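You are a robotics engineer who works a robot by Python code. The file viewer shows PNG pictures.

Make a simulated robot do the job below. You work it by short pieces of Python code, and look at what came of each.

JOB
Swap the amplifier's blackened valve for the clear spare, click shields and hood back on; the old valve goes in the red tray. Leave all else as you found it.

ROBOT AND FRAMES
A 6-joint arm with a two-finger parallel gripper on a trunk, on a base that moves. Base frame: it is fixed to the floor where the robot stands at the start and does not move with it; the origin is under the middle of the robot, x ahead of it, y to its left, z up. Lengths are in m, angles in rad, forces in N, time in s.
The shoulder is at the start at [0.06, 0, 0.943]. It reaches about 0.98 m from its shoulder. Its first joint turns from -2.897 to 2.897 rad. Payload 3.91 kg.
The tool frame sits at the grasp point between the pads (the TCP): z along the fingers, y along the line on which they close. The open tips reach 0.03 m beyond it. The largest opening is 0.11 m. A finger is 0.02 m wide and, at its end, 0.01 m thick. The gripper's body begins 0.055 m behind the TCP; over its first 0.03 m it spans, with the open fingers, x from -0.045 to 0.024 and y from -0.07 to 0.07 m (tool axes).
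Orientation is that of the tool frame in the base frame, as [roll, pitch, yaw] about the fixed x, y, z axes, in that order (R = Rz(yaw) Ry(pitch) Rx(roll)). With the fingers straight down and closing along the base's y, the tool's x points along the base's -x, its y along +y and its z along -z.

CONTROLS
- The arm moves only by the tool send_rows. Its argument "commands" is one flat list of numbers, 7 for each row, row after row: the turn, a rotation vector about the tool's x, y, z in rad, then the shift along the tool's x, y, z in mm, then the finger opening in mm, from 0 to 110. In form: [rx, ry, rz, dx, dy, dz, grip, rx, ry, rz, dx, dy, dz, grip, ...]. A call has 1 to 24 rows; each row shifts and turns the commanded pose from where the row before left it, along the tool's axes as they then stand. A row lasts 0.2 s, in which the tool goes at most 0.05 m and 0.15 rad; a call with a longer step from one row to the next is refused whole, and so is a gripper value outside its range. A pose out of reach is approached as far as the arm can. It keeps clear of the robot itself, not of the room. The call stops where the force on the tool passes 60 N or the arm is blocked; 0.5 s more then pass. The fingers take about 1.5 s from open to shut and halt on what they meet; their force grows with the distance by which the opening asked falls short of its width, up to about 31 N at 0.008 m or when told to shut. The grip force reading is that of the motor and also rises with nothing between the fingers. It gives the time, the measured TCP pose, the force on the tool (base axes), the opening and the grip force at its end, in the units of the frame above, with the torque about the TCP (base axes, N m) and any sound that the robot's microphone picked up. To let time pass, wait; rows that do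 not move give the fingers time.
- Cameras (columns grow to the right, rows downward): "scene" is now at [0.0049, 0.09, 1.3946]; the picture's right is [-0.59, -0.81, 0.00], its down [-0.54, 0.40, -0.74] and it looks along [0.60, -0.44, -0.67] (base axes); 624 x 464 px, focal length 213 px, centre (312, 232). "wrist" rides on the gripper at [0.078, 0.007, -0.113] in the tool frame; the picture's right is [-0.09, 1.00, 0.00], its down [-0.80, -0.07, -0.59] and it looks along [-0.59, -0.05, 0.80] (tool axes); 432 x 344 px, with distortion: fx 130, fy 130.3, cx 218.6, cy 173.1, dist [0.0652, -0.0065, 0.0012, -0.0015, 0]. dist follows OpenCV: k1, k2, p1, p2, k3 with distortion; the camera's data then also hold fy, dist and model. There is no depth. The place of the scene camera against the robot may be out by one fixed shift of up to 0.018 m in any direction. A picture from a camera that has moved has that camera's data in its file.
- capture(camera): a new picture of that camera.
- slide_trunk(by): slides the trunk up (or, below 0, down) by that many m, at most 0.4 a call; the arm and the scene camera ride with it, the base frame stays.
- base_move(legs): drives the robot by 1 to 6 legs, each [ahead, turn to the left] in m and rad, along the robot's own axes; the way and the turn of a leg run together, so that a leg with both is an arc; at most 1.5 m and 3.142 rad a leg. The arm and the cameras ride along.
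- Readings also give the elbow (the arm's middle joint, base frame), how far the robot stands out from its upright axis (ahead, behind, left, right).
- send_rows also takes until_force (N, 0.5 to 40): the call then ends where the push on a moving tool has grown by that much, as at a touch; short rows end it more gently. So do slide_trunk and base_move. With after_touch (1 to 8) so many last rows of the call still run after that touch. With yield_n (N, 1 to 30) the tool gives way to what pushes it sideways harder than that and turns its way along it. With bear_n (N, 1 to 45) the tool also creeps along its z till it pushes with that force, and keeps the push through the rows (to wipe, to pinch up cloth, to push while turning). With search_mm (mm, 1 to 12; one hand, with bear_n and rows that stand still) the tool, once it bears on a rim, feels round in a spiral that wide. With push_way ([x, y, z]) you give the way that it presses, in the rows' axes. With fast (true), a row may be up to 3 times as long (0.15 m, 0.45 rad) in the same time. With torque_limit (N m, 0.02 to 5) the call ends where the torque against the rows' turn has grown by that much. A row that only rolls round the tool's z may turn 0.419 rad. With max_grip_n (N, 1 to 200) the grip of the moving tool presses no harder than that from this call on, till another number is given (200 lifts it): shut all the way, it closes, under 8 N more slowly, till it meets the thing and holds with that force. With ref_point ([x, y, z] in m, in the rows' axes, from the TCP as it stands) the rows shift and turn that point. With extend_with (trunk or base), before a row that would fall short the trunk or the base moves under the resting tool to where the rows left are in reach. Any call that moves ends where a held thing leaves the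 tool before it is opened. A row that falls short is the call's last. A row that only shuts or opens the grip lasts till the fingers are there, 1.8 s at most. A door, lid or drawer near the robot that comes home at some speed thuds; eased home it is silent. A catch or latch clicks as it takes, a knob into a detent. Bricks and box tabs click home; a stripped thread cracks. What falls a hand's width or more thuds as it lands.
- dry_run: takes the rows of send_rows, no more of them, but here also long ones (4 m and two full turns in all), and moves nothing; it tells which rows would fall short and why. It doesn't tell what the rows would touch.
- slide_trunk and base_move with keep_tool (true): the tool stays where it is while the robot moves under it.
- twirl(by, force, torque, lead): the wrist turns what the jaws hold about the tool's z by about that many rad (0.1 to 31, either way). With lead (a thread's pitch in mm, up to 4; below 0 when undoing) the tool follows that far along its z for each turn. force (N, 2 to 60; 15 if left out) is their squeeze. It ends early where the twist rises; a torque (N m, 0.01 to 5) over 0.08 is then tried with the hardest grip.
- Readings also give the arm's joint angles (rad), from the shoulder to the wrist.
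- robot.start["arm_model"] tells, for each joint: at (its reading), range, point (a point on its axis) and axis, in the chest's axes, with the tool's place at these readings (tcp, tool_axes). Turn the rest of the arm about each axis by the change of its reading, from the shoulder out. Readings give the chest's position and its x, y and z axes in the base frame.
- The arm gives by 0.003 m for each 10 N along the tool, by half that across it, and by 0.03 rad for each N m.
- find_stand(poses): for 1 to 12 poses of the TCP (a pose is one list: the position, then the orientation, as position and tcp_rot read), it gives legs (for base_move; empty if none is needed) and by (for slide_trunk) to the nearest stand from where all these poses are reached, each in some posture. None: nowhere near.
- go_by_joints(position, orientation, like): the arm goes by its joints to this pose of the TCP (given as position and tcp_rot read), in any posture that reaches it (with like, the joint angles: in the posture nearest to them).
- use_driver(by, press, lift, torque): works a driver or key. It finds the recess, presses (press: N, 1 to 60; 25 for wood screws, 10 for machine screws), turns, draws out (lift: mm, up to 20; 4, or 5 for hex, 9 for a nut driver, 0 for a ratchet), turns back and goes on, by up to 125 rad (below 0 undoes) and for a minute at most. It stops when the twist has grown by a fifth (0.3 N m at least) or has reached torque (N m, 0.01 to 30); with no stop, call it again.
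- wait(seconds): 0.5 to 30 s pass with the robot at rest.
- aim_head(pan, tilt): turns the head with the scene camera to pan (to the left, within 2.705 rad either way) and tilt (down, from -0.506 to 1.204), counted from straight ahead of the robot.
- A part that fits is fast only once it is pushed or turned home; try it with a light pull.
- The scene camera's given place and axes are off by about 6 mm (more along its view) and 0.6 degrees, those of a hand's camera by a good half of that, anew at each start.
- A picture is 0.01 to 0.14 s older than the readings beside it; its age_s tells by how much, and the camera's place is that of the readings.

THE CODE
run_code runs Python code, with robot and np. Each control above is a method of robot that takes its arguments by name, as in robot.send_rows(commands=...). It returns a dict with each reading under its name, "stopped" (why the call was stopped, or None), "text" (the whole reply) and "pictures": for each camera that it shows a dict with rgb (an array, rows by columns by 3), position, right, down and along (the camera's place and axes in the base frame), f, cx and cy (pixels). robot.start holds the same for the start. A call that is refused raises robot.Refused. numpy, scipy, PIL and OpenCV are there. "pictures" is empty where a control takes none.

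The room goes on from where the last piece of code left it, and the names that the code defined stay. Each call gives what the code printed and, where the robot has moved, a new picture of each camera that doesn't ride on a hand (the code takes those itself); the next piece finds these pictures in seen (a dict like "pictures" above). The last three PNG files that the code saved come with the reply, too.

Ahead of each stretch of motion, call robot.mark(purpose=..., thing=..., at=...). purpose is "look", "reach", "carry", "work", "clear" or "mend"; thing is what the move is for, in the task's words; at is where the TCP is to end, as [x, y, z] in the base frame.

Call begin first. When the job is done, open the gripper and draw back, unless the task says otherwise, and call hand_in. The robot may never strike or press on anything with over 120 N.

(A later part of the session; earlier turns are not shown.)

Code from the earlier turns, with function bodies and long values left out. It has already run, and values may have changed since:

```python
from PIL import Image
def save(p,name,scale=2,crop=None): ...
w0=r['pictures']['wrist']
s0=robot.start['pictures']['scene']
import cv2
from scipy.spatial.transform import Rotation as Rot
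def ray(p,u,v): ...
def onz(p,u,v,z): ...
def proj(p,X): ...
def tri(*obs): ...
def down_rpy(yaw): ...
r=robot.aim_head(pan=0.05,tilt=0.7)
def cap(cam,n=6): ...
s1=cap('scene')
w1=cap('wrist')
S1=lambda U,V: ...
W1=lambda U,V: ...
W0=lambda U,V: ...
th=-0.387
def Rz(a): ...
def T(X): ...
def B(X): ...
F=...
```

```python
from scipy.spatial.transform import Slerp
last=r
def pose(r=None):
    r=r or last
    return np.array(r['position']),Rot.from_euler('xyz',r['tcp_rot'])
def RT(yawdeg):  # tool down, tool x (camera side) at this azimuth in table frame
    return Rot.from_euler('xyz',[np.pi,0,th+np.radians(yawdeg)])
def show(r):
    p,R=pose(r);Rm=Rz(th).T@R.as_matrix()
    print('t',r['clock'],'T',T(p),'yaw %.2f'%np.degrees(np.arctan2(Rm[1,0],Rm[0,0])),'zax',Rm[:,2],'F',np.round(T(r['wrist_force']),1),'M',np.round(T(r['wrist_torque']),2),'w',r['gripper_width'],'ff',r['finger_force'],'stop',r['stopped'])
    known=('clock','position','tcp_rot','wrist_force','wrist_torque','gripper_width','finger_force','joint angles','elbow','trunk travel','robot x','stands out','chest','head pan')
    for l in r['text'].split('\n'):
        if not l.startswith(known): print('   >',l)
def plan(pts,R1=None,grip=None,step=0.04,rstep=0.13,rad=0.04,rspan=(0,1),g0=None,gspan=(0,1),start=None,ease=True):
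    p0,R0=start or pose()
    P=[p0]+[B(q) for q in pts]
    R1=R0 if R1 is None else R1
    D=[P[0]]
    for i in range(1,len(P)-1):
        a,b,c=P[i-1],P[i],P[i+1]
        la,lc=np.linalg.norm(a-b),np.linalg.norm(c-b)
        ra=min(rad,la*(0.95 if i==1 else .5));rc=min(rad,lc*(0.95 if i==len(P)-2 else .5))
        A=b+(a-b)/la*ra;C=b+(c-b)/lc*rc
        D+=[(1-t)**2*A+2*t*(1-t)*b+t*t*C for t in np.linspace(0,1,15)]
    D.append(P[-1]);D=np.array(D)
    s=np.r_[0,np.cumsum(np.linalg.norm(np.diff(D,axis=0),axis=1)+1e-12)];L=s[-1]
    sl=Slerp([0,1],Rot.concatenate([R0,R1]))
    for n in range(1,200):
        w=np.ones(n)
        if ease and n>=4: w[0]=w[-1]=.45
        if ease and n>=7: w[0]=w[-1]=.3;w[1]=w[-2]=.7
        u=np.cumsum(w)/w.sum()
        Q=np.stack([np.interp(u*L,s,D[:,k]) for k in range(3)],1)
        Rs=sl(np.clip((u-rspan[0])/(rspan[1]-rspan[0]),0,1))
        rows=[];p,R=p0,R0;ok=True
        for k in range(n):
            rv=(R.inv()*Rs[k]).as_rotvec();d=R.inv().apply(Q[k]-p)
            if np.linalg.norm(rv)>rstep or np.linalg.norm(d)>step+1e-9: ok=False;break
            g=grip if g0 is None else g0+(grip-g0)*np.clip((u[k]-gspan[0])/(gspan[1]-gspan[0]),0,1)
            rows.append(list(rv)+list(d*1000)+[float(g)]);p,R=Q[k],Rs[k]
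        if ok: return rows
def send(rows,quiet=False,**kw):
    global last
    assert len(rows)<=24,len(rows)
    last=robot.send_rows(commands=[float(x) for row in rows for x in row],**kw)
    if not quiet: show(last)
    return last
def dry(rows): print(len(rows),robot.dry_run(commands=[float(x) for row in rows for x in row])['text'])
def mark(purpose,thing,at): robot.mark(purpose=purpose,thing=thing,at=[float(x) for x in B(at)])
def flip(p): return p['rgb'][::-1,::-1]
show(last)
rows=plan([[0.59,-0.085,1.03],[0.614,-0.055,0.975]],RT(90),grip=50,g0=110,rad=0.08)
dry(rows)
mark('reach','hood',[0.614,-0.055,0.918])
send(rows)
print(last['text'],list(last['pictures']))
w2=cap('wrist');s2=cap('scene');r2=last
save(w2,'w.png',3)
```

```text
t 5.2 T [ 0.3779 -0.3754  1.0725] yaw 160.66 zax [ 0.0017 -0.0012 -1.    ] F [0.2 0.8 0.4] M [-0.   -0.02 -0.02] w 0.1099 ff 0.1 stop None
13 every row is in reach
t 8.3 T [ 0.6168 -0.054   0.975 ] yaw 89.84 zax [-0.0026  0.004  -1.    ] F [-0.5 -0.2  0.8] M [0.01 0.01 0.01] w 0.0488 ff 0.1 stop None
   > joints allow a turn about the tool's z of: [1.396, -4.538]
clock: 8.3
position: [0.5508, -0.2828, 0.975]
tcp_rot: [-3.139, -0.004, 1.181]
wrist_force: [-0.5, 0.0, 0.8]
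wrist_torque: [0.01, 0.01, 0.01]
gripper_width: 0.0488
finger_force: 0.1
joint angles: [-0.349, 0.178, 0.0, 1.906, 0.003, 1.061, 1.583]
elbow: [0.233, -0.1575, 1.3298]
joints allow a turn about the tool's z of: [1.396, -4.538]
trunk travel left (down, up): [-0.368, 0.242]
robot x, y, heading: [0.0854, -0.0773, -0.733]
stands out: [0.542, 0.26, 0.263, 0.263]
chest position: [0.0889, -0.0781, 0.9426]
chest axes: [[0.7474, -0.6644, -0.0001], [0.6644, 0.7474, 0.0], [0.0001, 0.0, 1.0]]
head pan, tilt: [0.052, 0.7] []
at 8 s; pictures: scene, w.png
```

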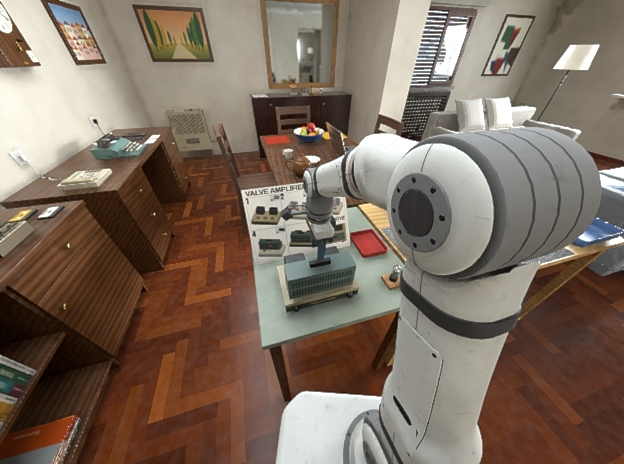

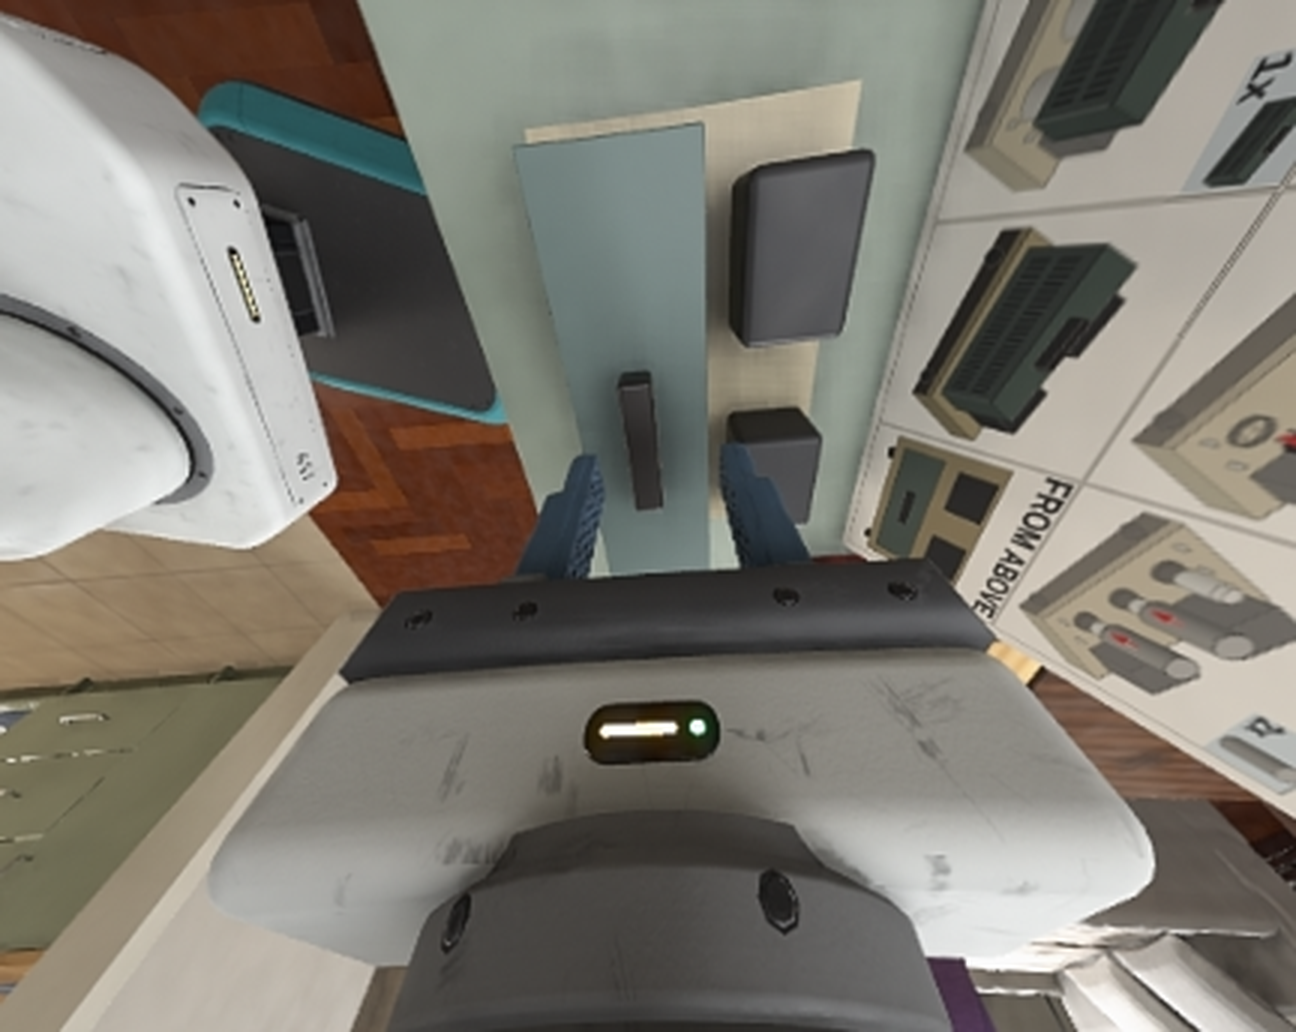

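```python
from PIL import ImageDraw
def ortho(p,z,xr,yr,res=0.0003,name='o.png',grid=0.01,marks=()):
    # picture: up = +x(T), left = +y(T)
    xs=np.arange(xr[1],xr[0],-res);ys=np.arange(yr[1],yr[0],-res)
    X,Y=np.meshgrid(xs,ys,indexing='ij')
    P=B(np.stack([X.ravel(),Y.ravel(),np.full(X.size,z)],1))
    uv=proj(p,P).reshape(len(xs),len(ys),2).astype(np.float32)
    if 'dist' not in p: uv-=.5
    im=Image.fromarray(cv2.remap(np.ascontiguousarray(p['rgb']),uv[...,0],uv[...,1],cv2.INTER_CUBIC))
    d=ImageDraw.Draw(im,'RGBA')
    if grid:
        for x in np.arange(np.ceil(xr[0]/grid)*grid,xr[1],grid):
            v=(xr[1]-x)/res;d.line([(0,v),(im.width,v)],fill=(255,255,0,60));d.text((2,v),'%.3f'%x,fill=(255,0,0,255))
        for y in np.arange(np.ceil(yr[0]/grid)*grid,yr[1],grid):
            u=(yr[1]-y)/res;d.line([(u,0),(u,im.height)],fill=(255,255,0,60));d.text((u+1,2),'%d'%round(y*1000),fill=(255,0,0,255))
    for x,y,r_ in marks:
        u,v=(yr[1]-y)/res,(xr[1]-x)/res;q=r_/res;d.ellipse([u-q,v-q,u+q,v+q],outline=(255,0,0,255))
    if name: im.save(name)
    return im
ortho(w2,0.885,(0.55,0.76),(-0.18,0.1),0.00022,'a.png')
save(w2,'b.png',7,(150,10,310,200))
save(np.rot90(w2['rgb'],1),'c.png',5,(0,0,300,160))
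```

```text
at 8 s; pictures: a.png, b.png, c.png
```

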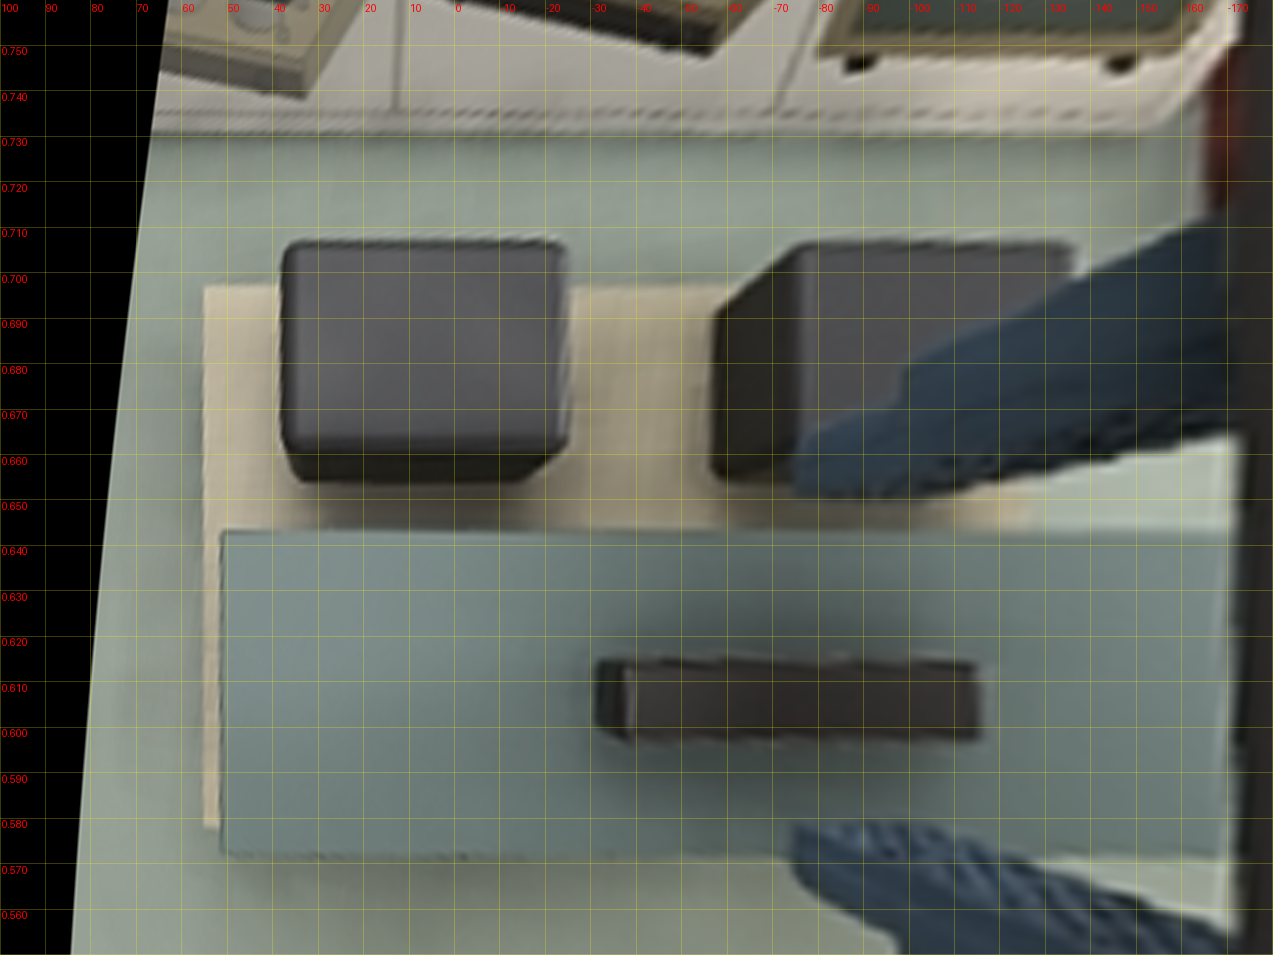

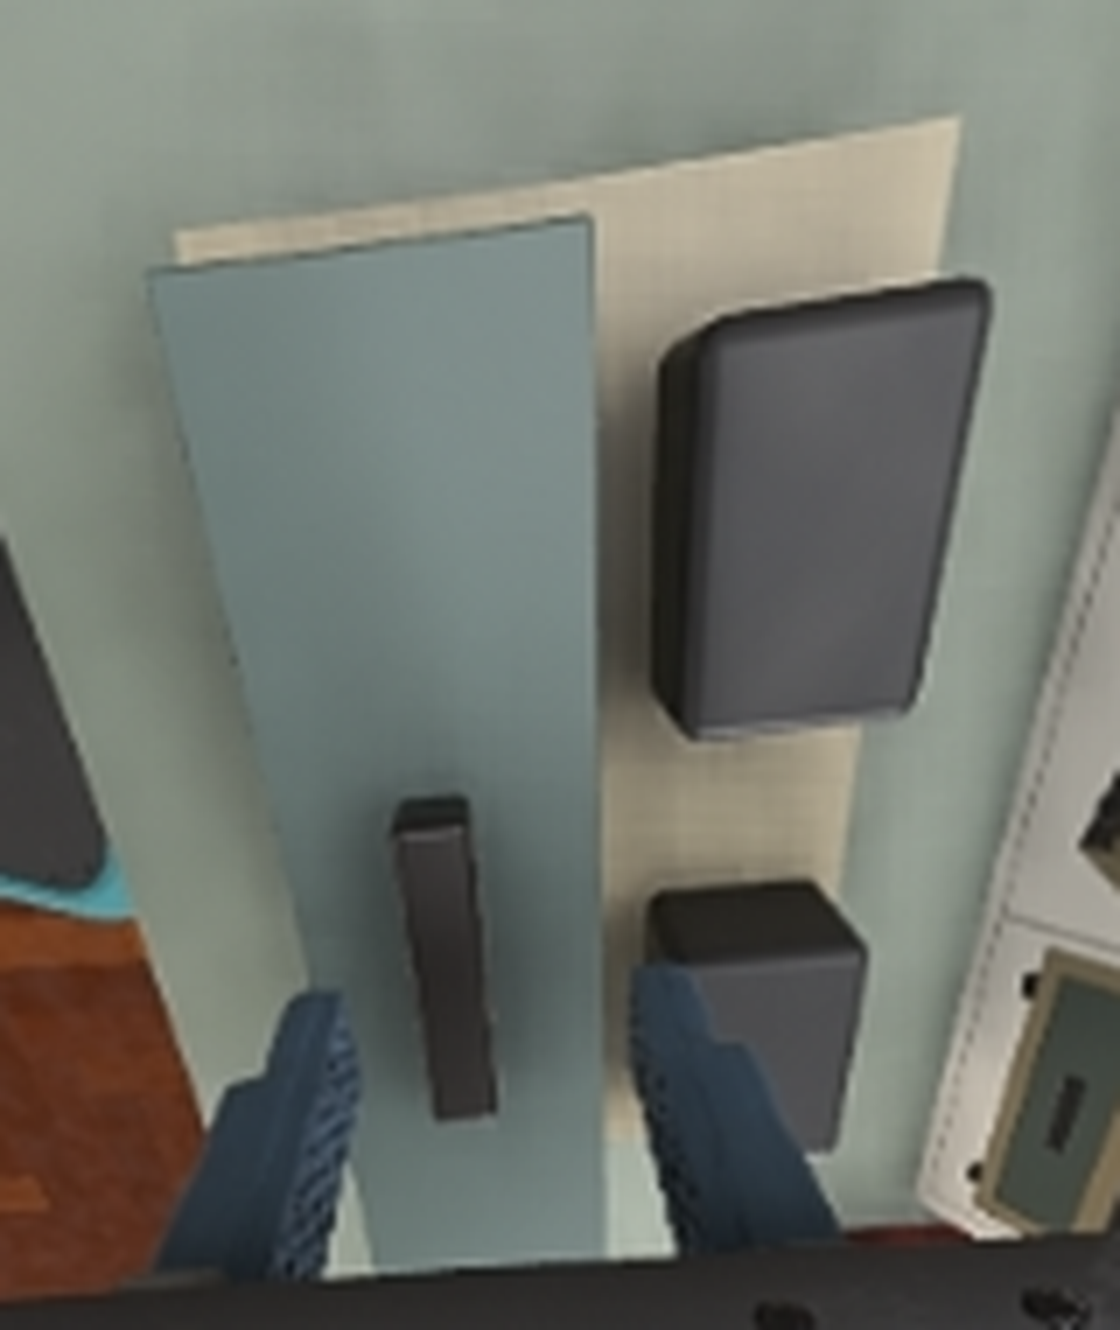

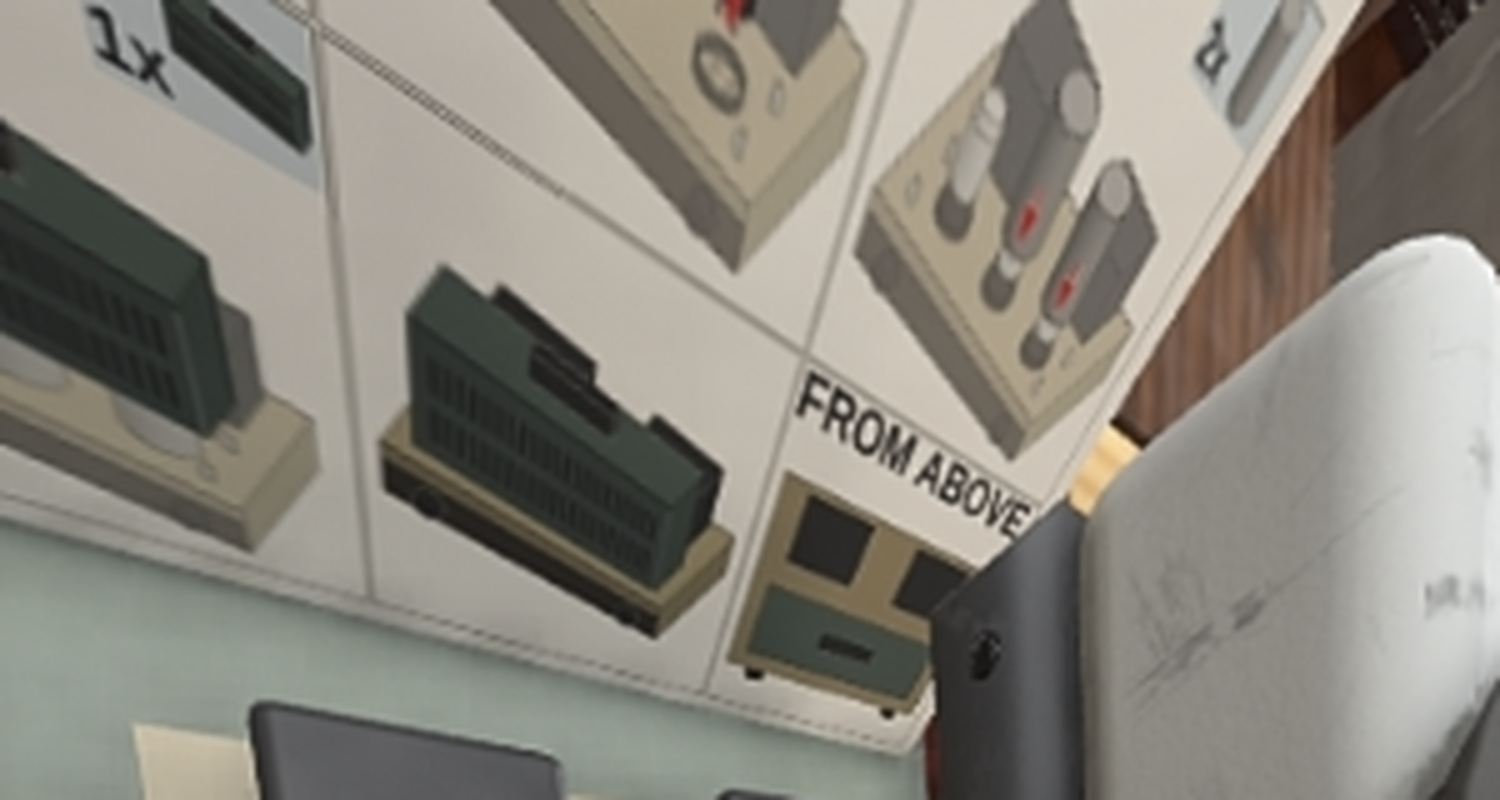

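```python
from scipy.optimize import least_squares
W2=lambda U,V:(w2,150+U/7-.5,10+V/7-.5)
F['hoodTFL'].append(W2(148,271));F['hoodTBL']=[S1(272,355),W2(592,213)]
F['chFL'].append(W2(173,230));F['chBL']=[S1(215,372),W2(961,116)]
F['hanL']=[S1(476,338),W1(110,788),W2(430,833)];F['hanR']=[S1(641,304),W1(388,718),W2(465,1117)]
F['chFR']=[S1(872,538),W1(803,848),W0(492,207)]
F['tabFL'].append((s0,230+227/8,140+1100/8))
F['hoodTFL'].append((s0,230+397/8,140+695/8));F['chFL'].append((s0,230+385/8,140+888/8));F['chBL'].append((s0,230+345/8,140+655/8))
def corr(p,x):
    k=x[:6] if 'dist' in p else x[6:12]
    M=np.stack([p['right'],p['down'],p['along']],1)
    q=dict(p);q['position']=p['position']+M@k[:3];M=M@Rot.from_rotvec(k[3:]).as_matrix()
    if p is s0 or p is w0:
        A=Rz(x[14]);M=A@M;q['position']=A@q['position']+np.r_[x[12:14],0]
    q['right'],q['down'],q['along']=M.T
    return q
sig=np.array([.003]*3+[.006]*3+[.008]*3+[.01]*3+[.002,.002,.003])
def BA(F,extra=None,pr=True):
    names=list(F);X0=np.array([T(tri(*F[k])[0]) for k in names])
    def res(v):
        x=v[:15]*sig;X=dict(zip(names,v[15:].reshape(-1,3)));out=[v[:15]];C={}
        for k in names:
            for p,u,w in F[k]:
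                if id(p) not in C: C[id(p)]=corr(p,x)
                out.append((proj(C[id(p)],B(X[k]))[0]-[u,w])/0.4)
        if extra: out.append(extra(X))
        return np.concatenate(out)
    o=least_squares(res,np.r_[np.zeros(15),X0.ravel()],loss='soft_l1',f_scale=2,x_scale='jac')
    x=o.x[:15]*sig;X=dict(zip(names,o.x[15:].reshape(-1,3)))
    sd=np.sqrt(np.diag(np.linalg.inv(o.jac.T@o.jac)))
    if pr:
        print('x',x,'\nsd',sd[:15]*sig)
        for i,k in enumerate(names): print(k,X[k],sd[15+3*i:18+3*i],[round(float(np.linalg.norm(proj(corr(p,x),B(X[k]))[0]-[u,w])),1) for p,u,w in F[k]])
    return x,X
def ex(X):
    e=[]
    def same(ax,*ks):
        for k in ks[1:]: e.append((X[k][ax]-X[ks[0]][ax])/0.0005)
    same(2,'hoodTFL','hoodTFR','hoodTBR','hoodTBL');same(2,'hoodBFL','hoodBFR','chFL','chFR','chBL');same(2,'tabFL','tabFR');same(2,'hanL','hanR');same(2,'stBL','stFL','stFR')
    for a in (0,1): same(a,'hoodTFL','hoodBFL');same(a,'hoodTFR','hoodBFR')
    return np.array(e)
cx,X=BA(F,ex)
```

```text
x [ 0.0006 -0.0011  0.0004  0.0014 -0.0008 -0.0046  0.0084 -0.0012 -0.0123
  0.0086 -0.004  -0.0092  0.0018 -0.0013 -0.0004] 
sd [0.0013 0.0021 0.0025 0.0036 0.0024 0.0024 0.0039 0.0043 0.0029 0.005
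 0.0044 0.0027 0.0014 0.0013 0.0019]
hoodTFL [0.5748 0.0513 0.8925] [0.0012 0.0012 0.0031] [0.4, 0.3, 0.0, 0.2]
hoodTFR [ 0.5769 -0.1706  0.8925] [0.0011 0.001  0.0031] [0.2, 0.2]
hoodTBR [ 0.6445 -0.1718  0.8924] [0.0016 0.0012 0.0031] [0.2, 0.1]
hoodBFL [0.5749 0.0513 0.7948] [0.0013 0.0012 0.0032] [0.7, 0.3, 0.2]
hoodBFR [ 0.5769 -0.1708  0.7949] [0.0011 0.001  0.0032] [0.3, 0.2, 0.5]
chFL [0.5574 0.0694 0.7944] [0.0012 0.0012 0.0032] [0.0, 0.5, 0.5, 0.4, 1.9]
chFR [ 0.5589 -0.1888  0.7947] [0.0014 0.001  0.0032] [0.5, 0.5, 0.3]
tabFL [0.4768 0.1577 0.7398] [0.0018 0.0017 0.0039] [0.2, 0.2, 0.7]
tabFR [ 0.4773 -0.4396  0.7397] [0.0015 0.0021 0.0039] [0.1, 0.4, 0.2]
stBL [ 0.6068 -0.3111  0.7558] [0.0019 0.0012 0.0035] [0.1, 0.4, 0.3]
stFL [ 0.5474 -0.3107  0.7557] [0.0016 0.0013 0.0036] [0.5, 0.4, 0.9]
stFR [ 0.5484 -0.3715  0.7558] [0.0017 0.0013 0.0036] [0.2, 0.1, 0.1]
spTop [ 0.5751 -0.3408  0.8251] [0.0019 0.0014 0.0038] [0.5, 0.3, 0.1]
hanL [ 0.6086 -0.0265  0.9132] [0.0011 0.0013 0.0031] [0.7, 1.0, 1.4]
hanR [ 0.6089 -0.0958  0.9122] [0.001  0.0014 0.0032] [1.0, 2.5, 0.6]
hoodTBL [0.6424 0.0515 0.8925] [0.0012 0.0011 0.0031] [0.3, 0.1]
chBL [0.7283 0.0698 0.7949] [0.0014 0.0011 0.0032] [0.2, 0.1, 0.5]
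at 8 s; pictures: none, as the robot has not moved
```

```python
mark('reach','hood',[0.609,-0.060,0.926])
send(plan([[0.609,-0.060,0.95],[0.609,-0.060,0.926]],RT(90),grip=36,g0=50,step=0.018,rad=0.02))
w3=cap('wrist');r3=last
save(w3,'w.png',3)
ortho(corr(w3,cx),0.8925,(0.55,0.72),(-0.16,0.07),0.0002,'a.png');
```

```text
t 9.3 T [ 0.6089 -0.0611  0.9288] yaw 89.95 zax [ 0.0016 -0.005  -1.    ] F [2.2 0.1 7.3] M [ 0.07 -0.01  0.01] w 0.0358 ff 0.1 stop None
   > joints allow a turn about the tool's z of: [1.396, -4.538]
at 9 s; pictures: scene, w.png, a.png
```

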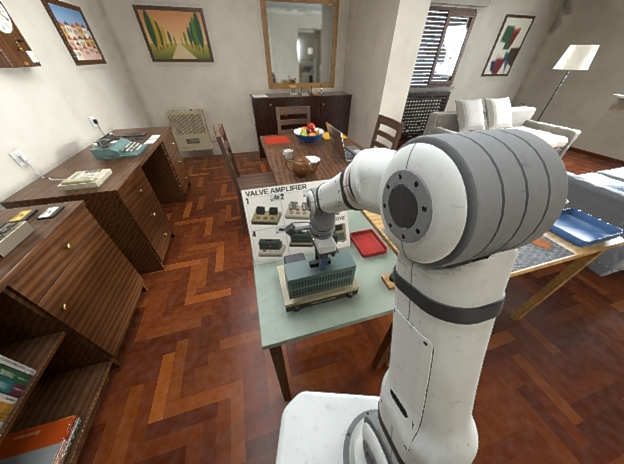

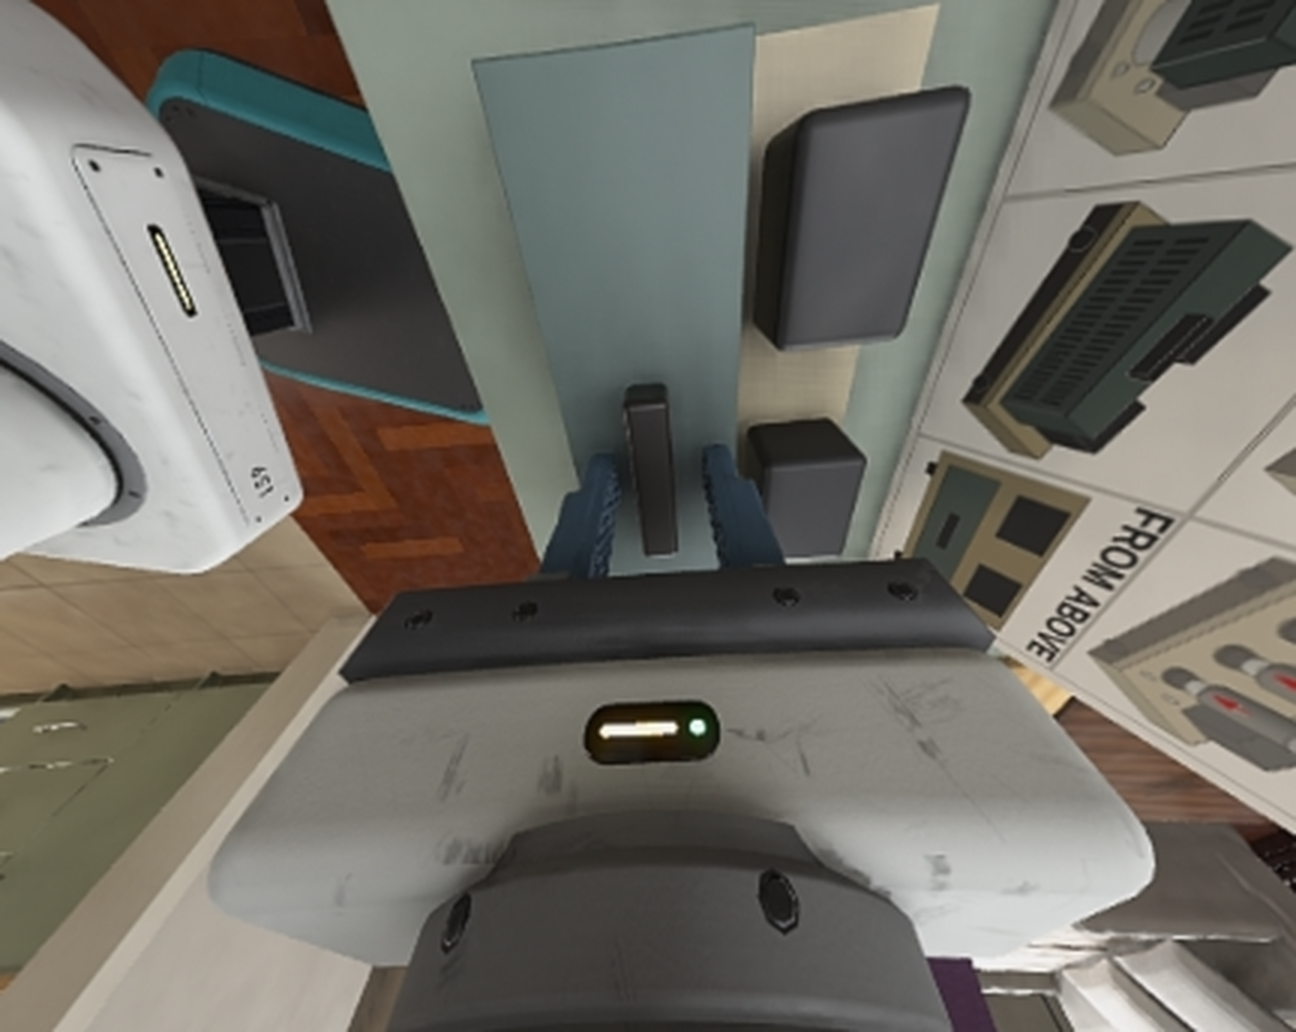

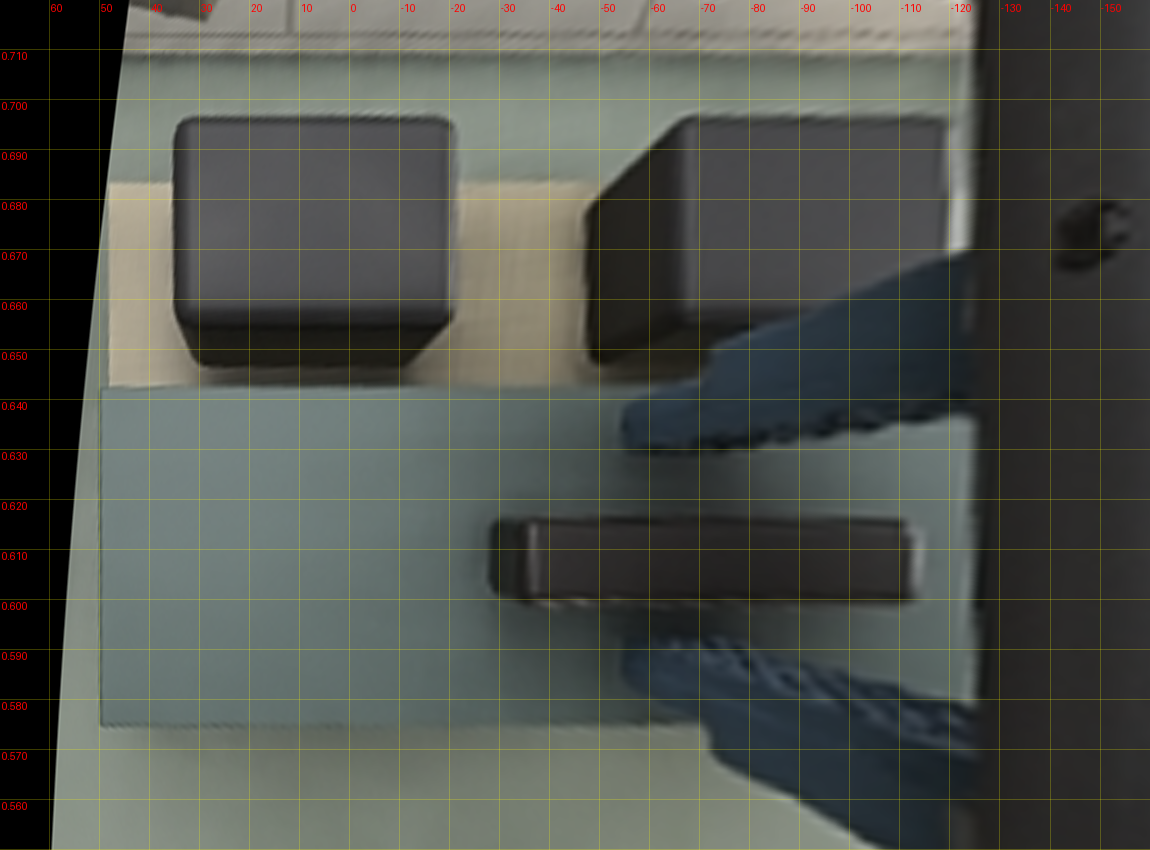

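```python
def rel(d,grip,rv=(0,0,0)):  # shift given in table frame, mm
    R=pose()[1];return list(R.inv().apply(B(rv)))+list(R.inv().apply(B(d)))+[grip]
def still(g): return [0,0,0,0,0,0,g]
mark('reach','hood',[0.607,-0.061,0.9305])
send([rel([-1.7,0,4.5],30),still(0)])
w4=cap('wrist');r4=last
save(w4,'w.png',3)
ortho(corr(w4,cx),0.8925,(0.55,0.72),(-0.16,0.07),0.0002,'a.png');
```

```text
t 10.1 T [ 0.6065 -0.0601  0.9316] yaw 89.95 zax [ 0.0016 -0.005  -1.    ] F [-0.6 -1.   0.2] M [ 0.05  0.01 -0.03] w 0.0154 ff 31.0 stop None
   > joints allow a turn about the tool's z of: [1.396, -4.538]
   > heard: pop
at 10 s; pictures: scene, w.png, a.png
```

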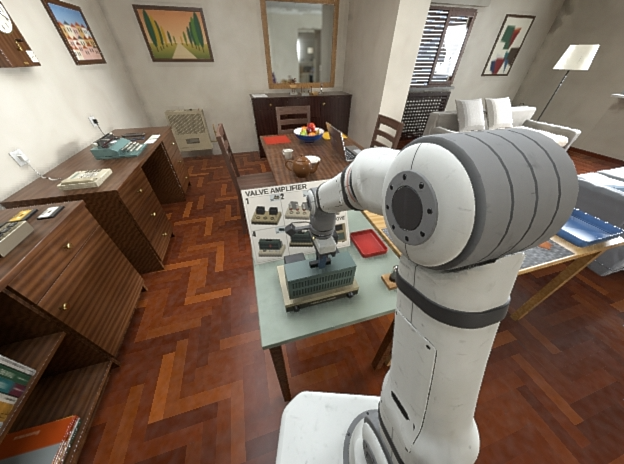

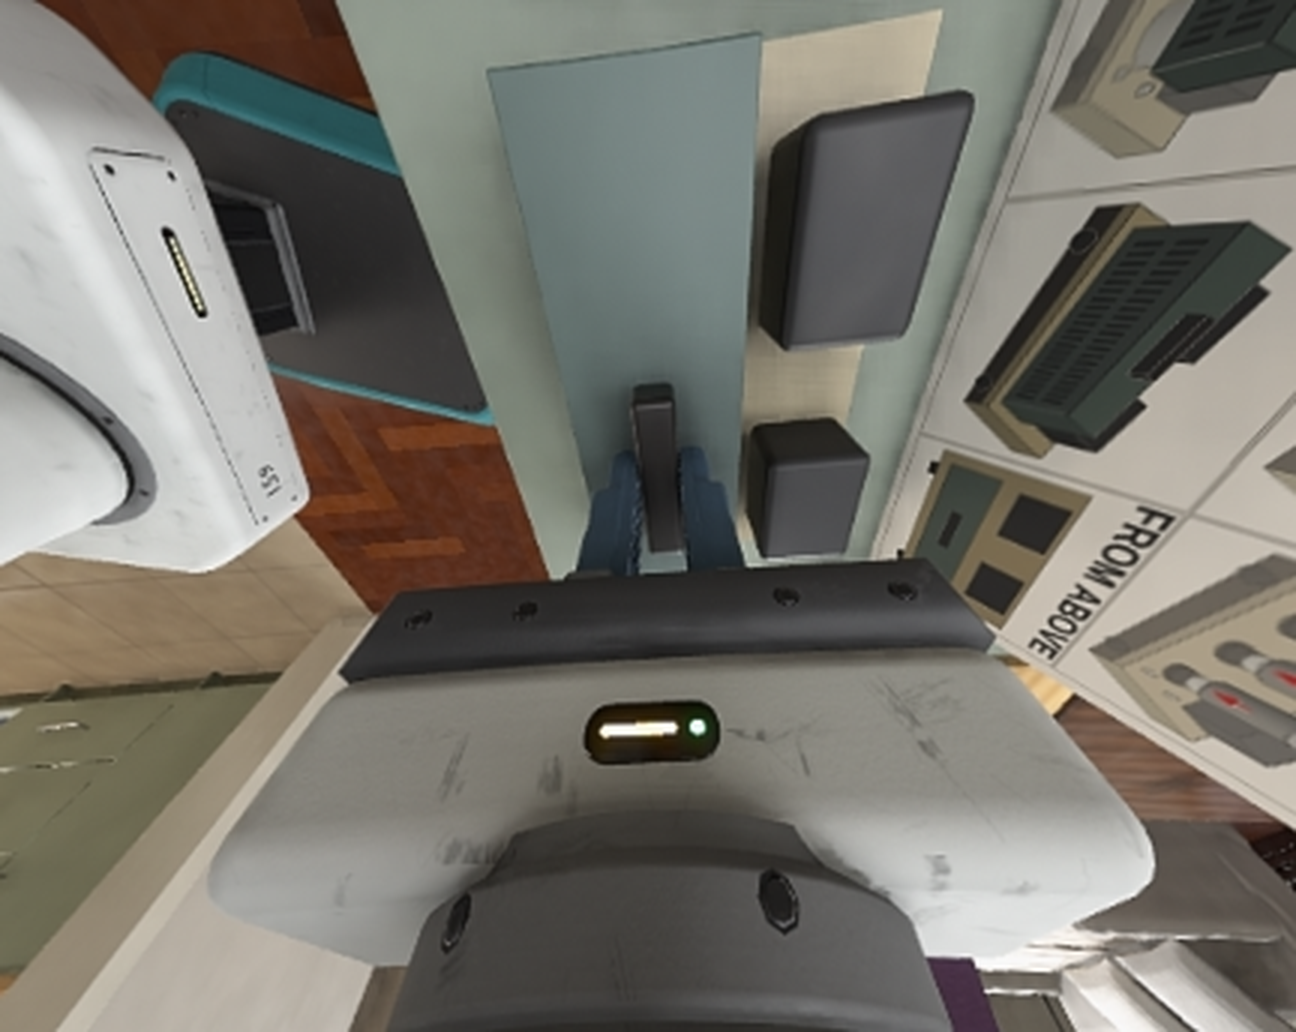

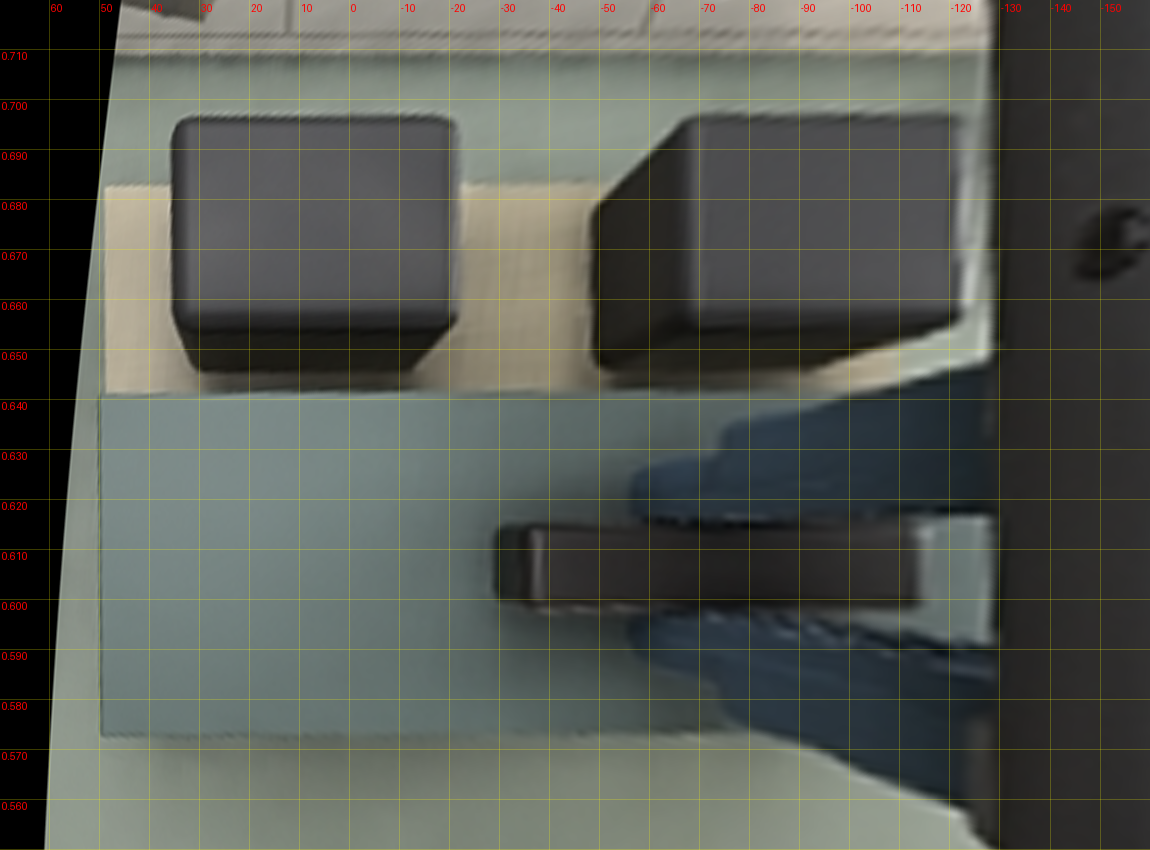

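```python
hood_pose=pose()
for U,V in [(803,105),(975,72),(1105,235),(905,280)]: 
    p,u,v=S1(U,V);print('tray',T(onz(corr(p,cx),u,v,0.762)))
mark('carry','hood',[0.60,-0.24,0.877])
rows=[rel([0.6,0,2],0),rel([0.4,0,3],0),rel([0,0,4],0),rel([0,0,6],0),rel([0,0,10],0)]+[rel([0,0,18],0)]*5+[rel([0,0,10],0)]
send(rows)
w5=cap('wrist');s5=cap('scene');r5=last
save(w5,'w.png',3);save(s5,'b.png',8,(250,190,440,355))
```

```text
tray [ 0.8689 -0.2974  0.762 ]
tray [ 0.8695 -0.4108  0.762 ]
tray [ 0.7229 -0.4104  0.762 ]
tray [ 0.7216 -0.2904  0.762 ]
t 12.7 T [ 0.6069 -0.0614  1.055 ] yaw 89.95 zax [ 0.0016 -0.005  -1.    ] F [ 0.6 -1.  -2.7] M [-0.02 -0.01  0.01] w 0.0154 ff 31.0 stop None
   > joints allow a turn about the tool's z of: [1.396, -4.538]
at 13 s; pictures: scene, w.png, b.png
```

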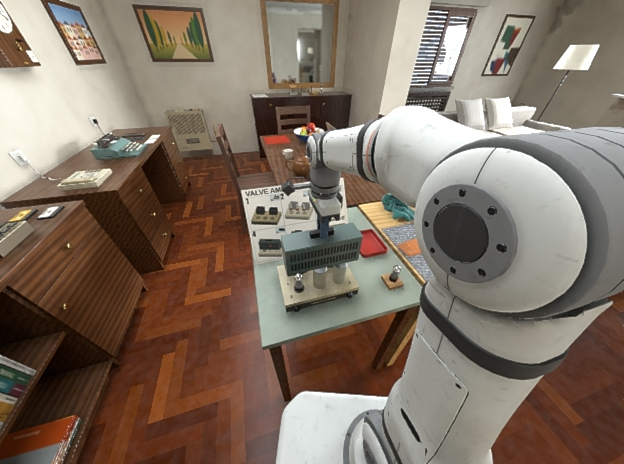

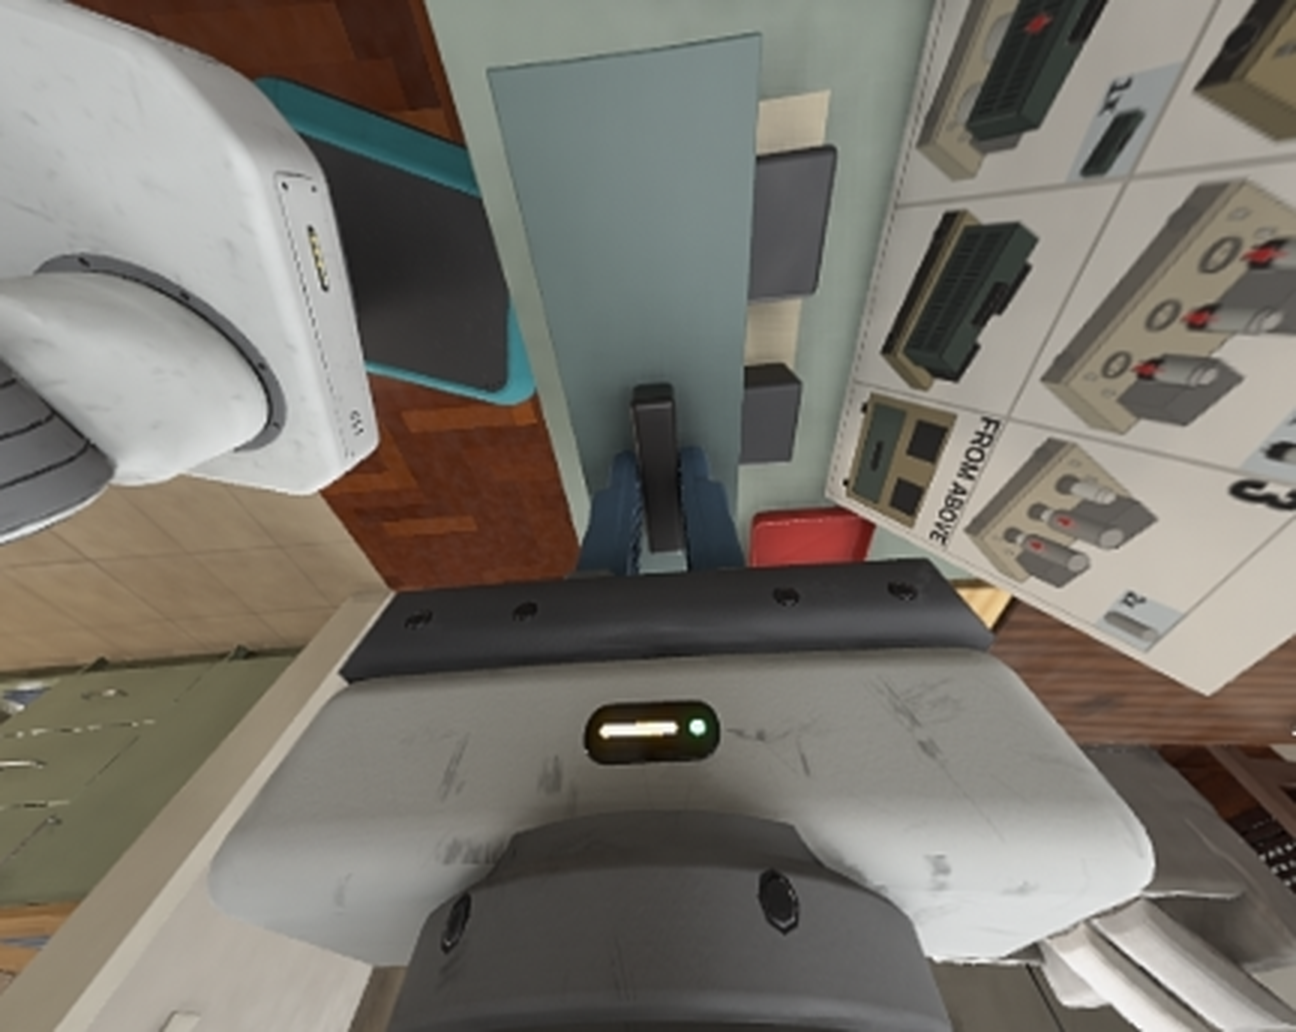

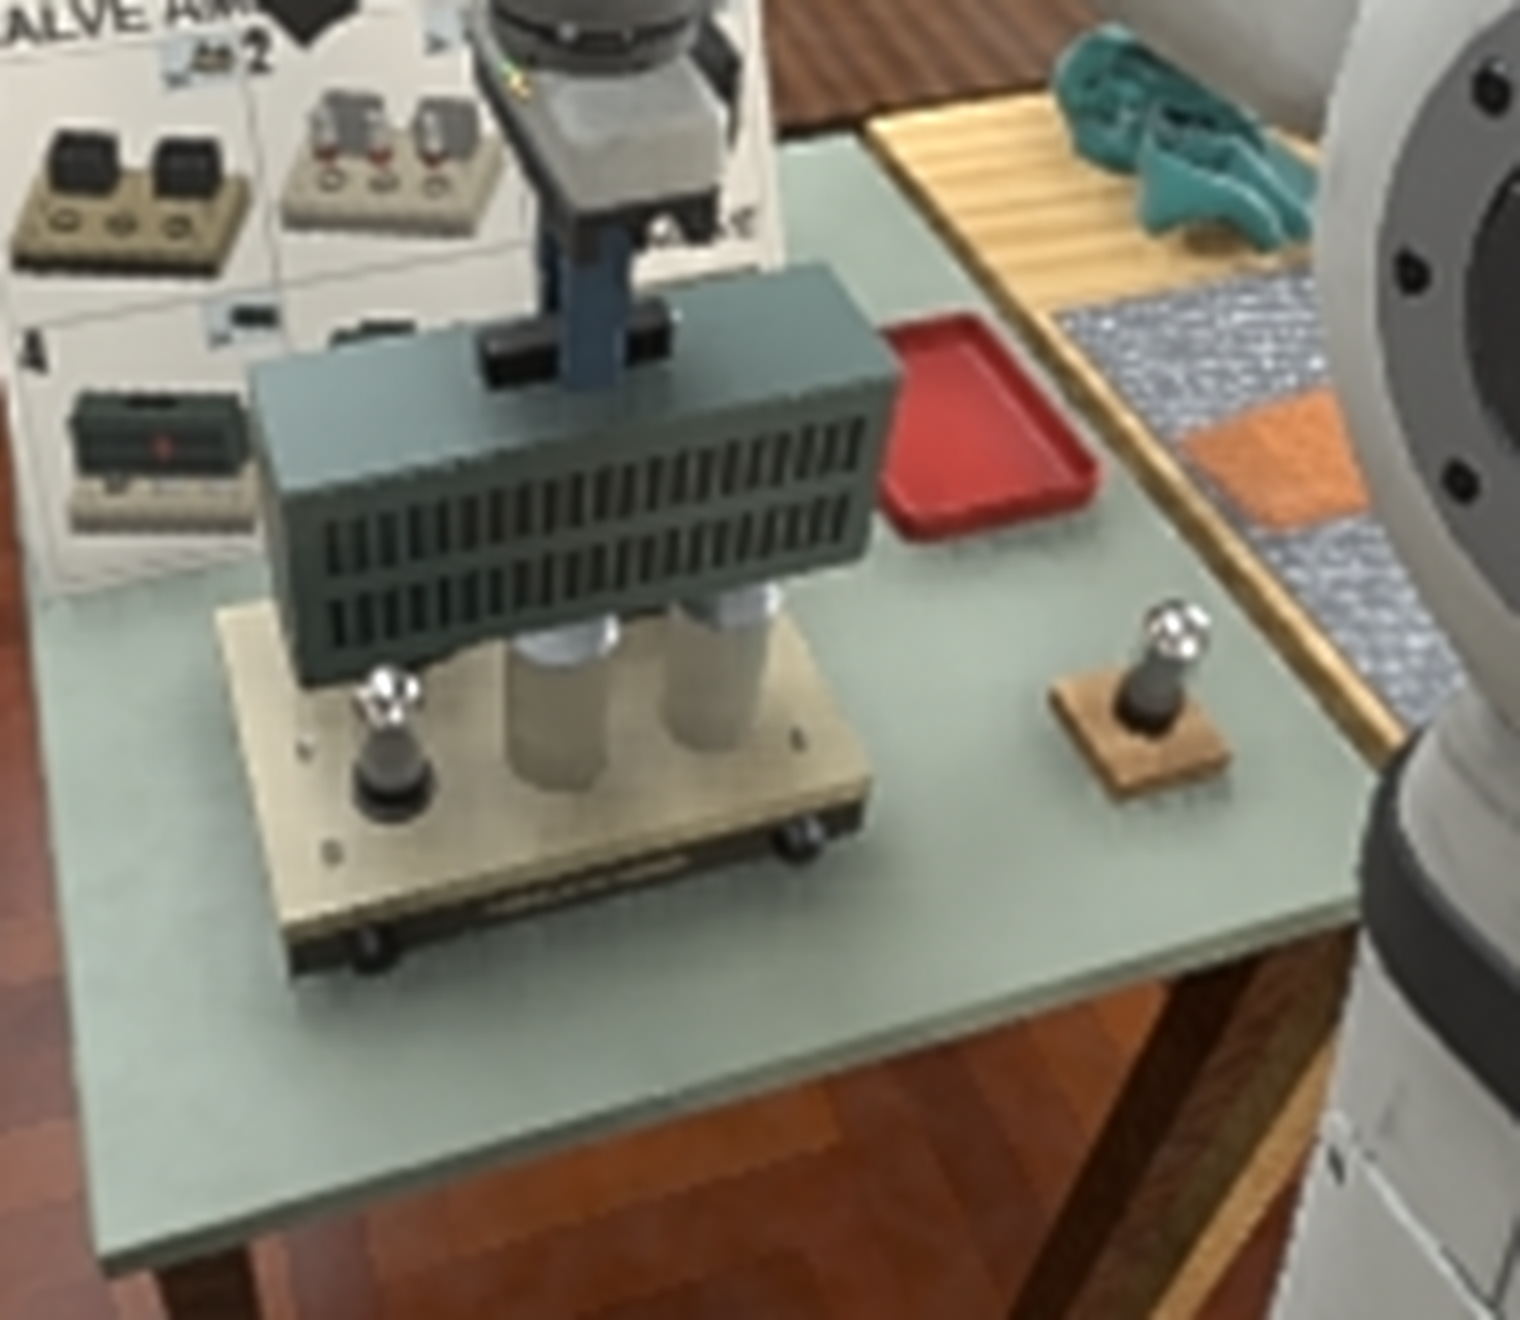

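```python
mark('carry','hood',[0.60,-0.243,0.877])
rows=plan([[0.60,-0.243,1.055],[0.60,-0.243,0.892]],RT(180),grip=0,step=0.035,rstep=0.145,rad=0.04,rspan=(0,0.62))
print(len(rows))
send(rows)
w6=cap('wrist');s6=cap('scene');r6=last
save(flip(w6),'w.png',3);save(s6,'b.png',8,(250,190,440,355))
```

```text
20
t 17.0 T [ 0.599  -0.2433  0.892 ] yaw -179.98 zax [-0.002   0.0046 -1.    ] F [-0.3  0.1 -2.2] M [-0.02  0.02 -0.02] w 0.0154 ff 30.4 stop None
   > joints allow a turn about the tool's z of: [3.316, -2.618]
at 17 s; pictures: scene, w.png, b.png
```

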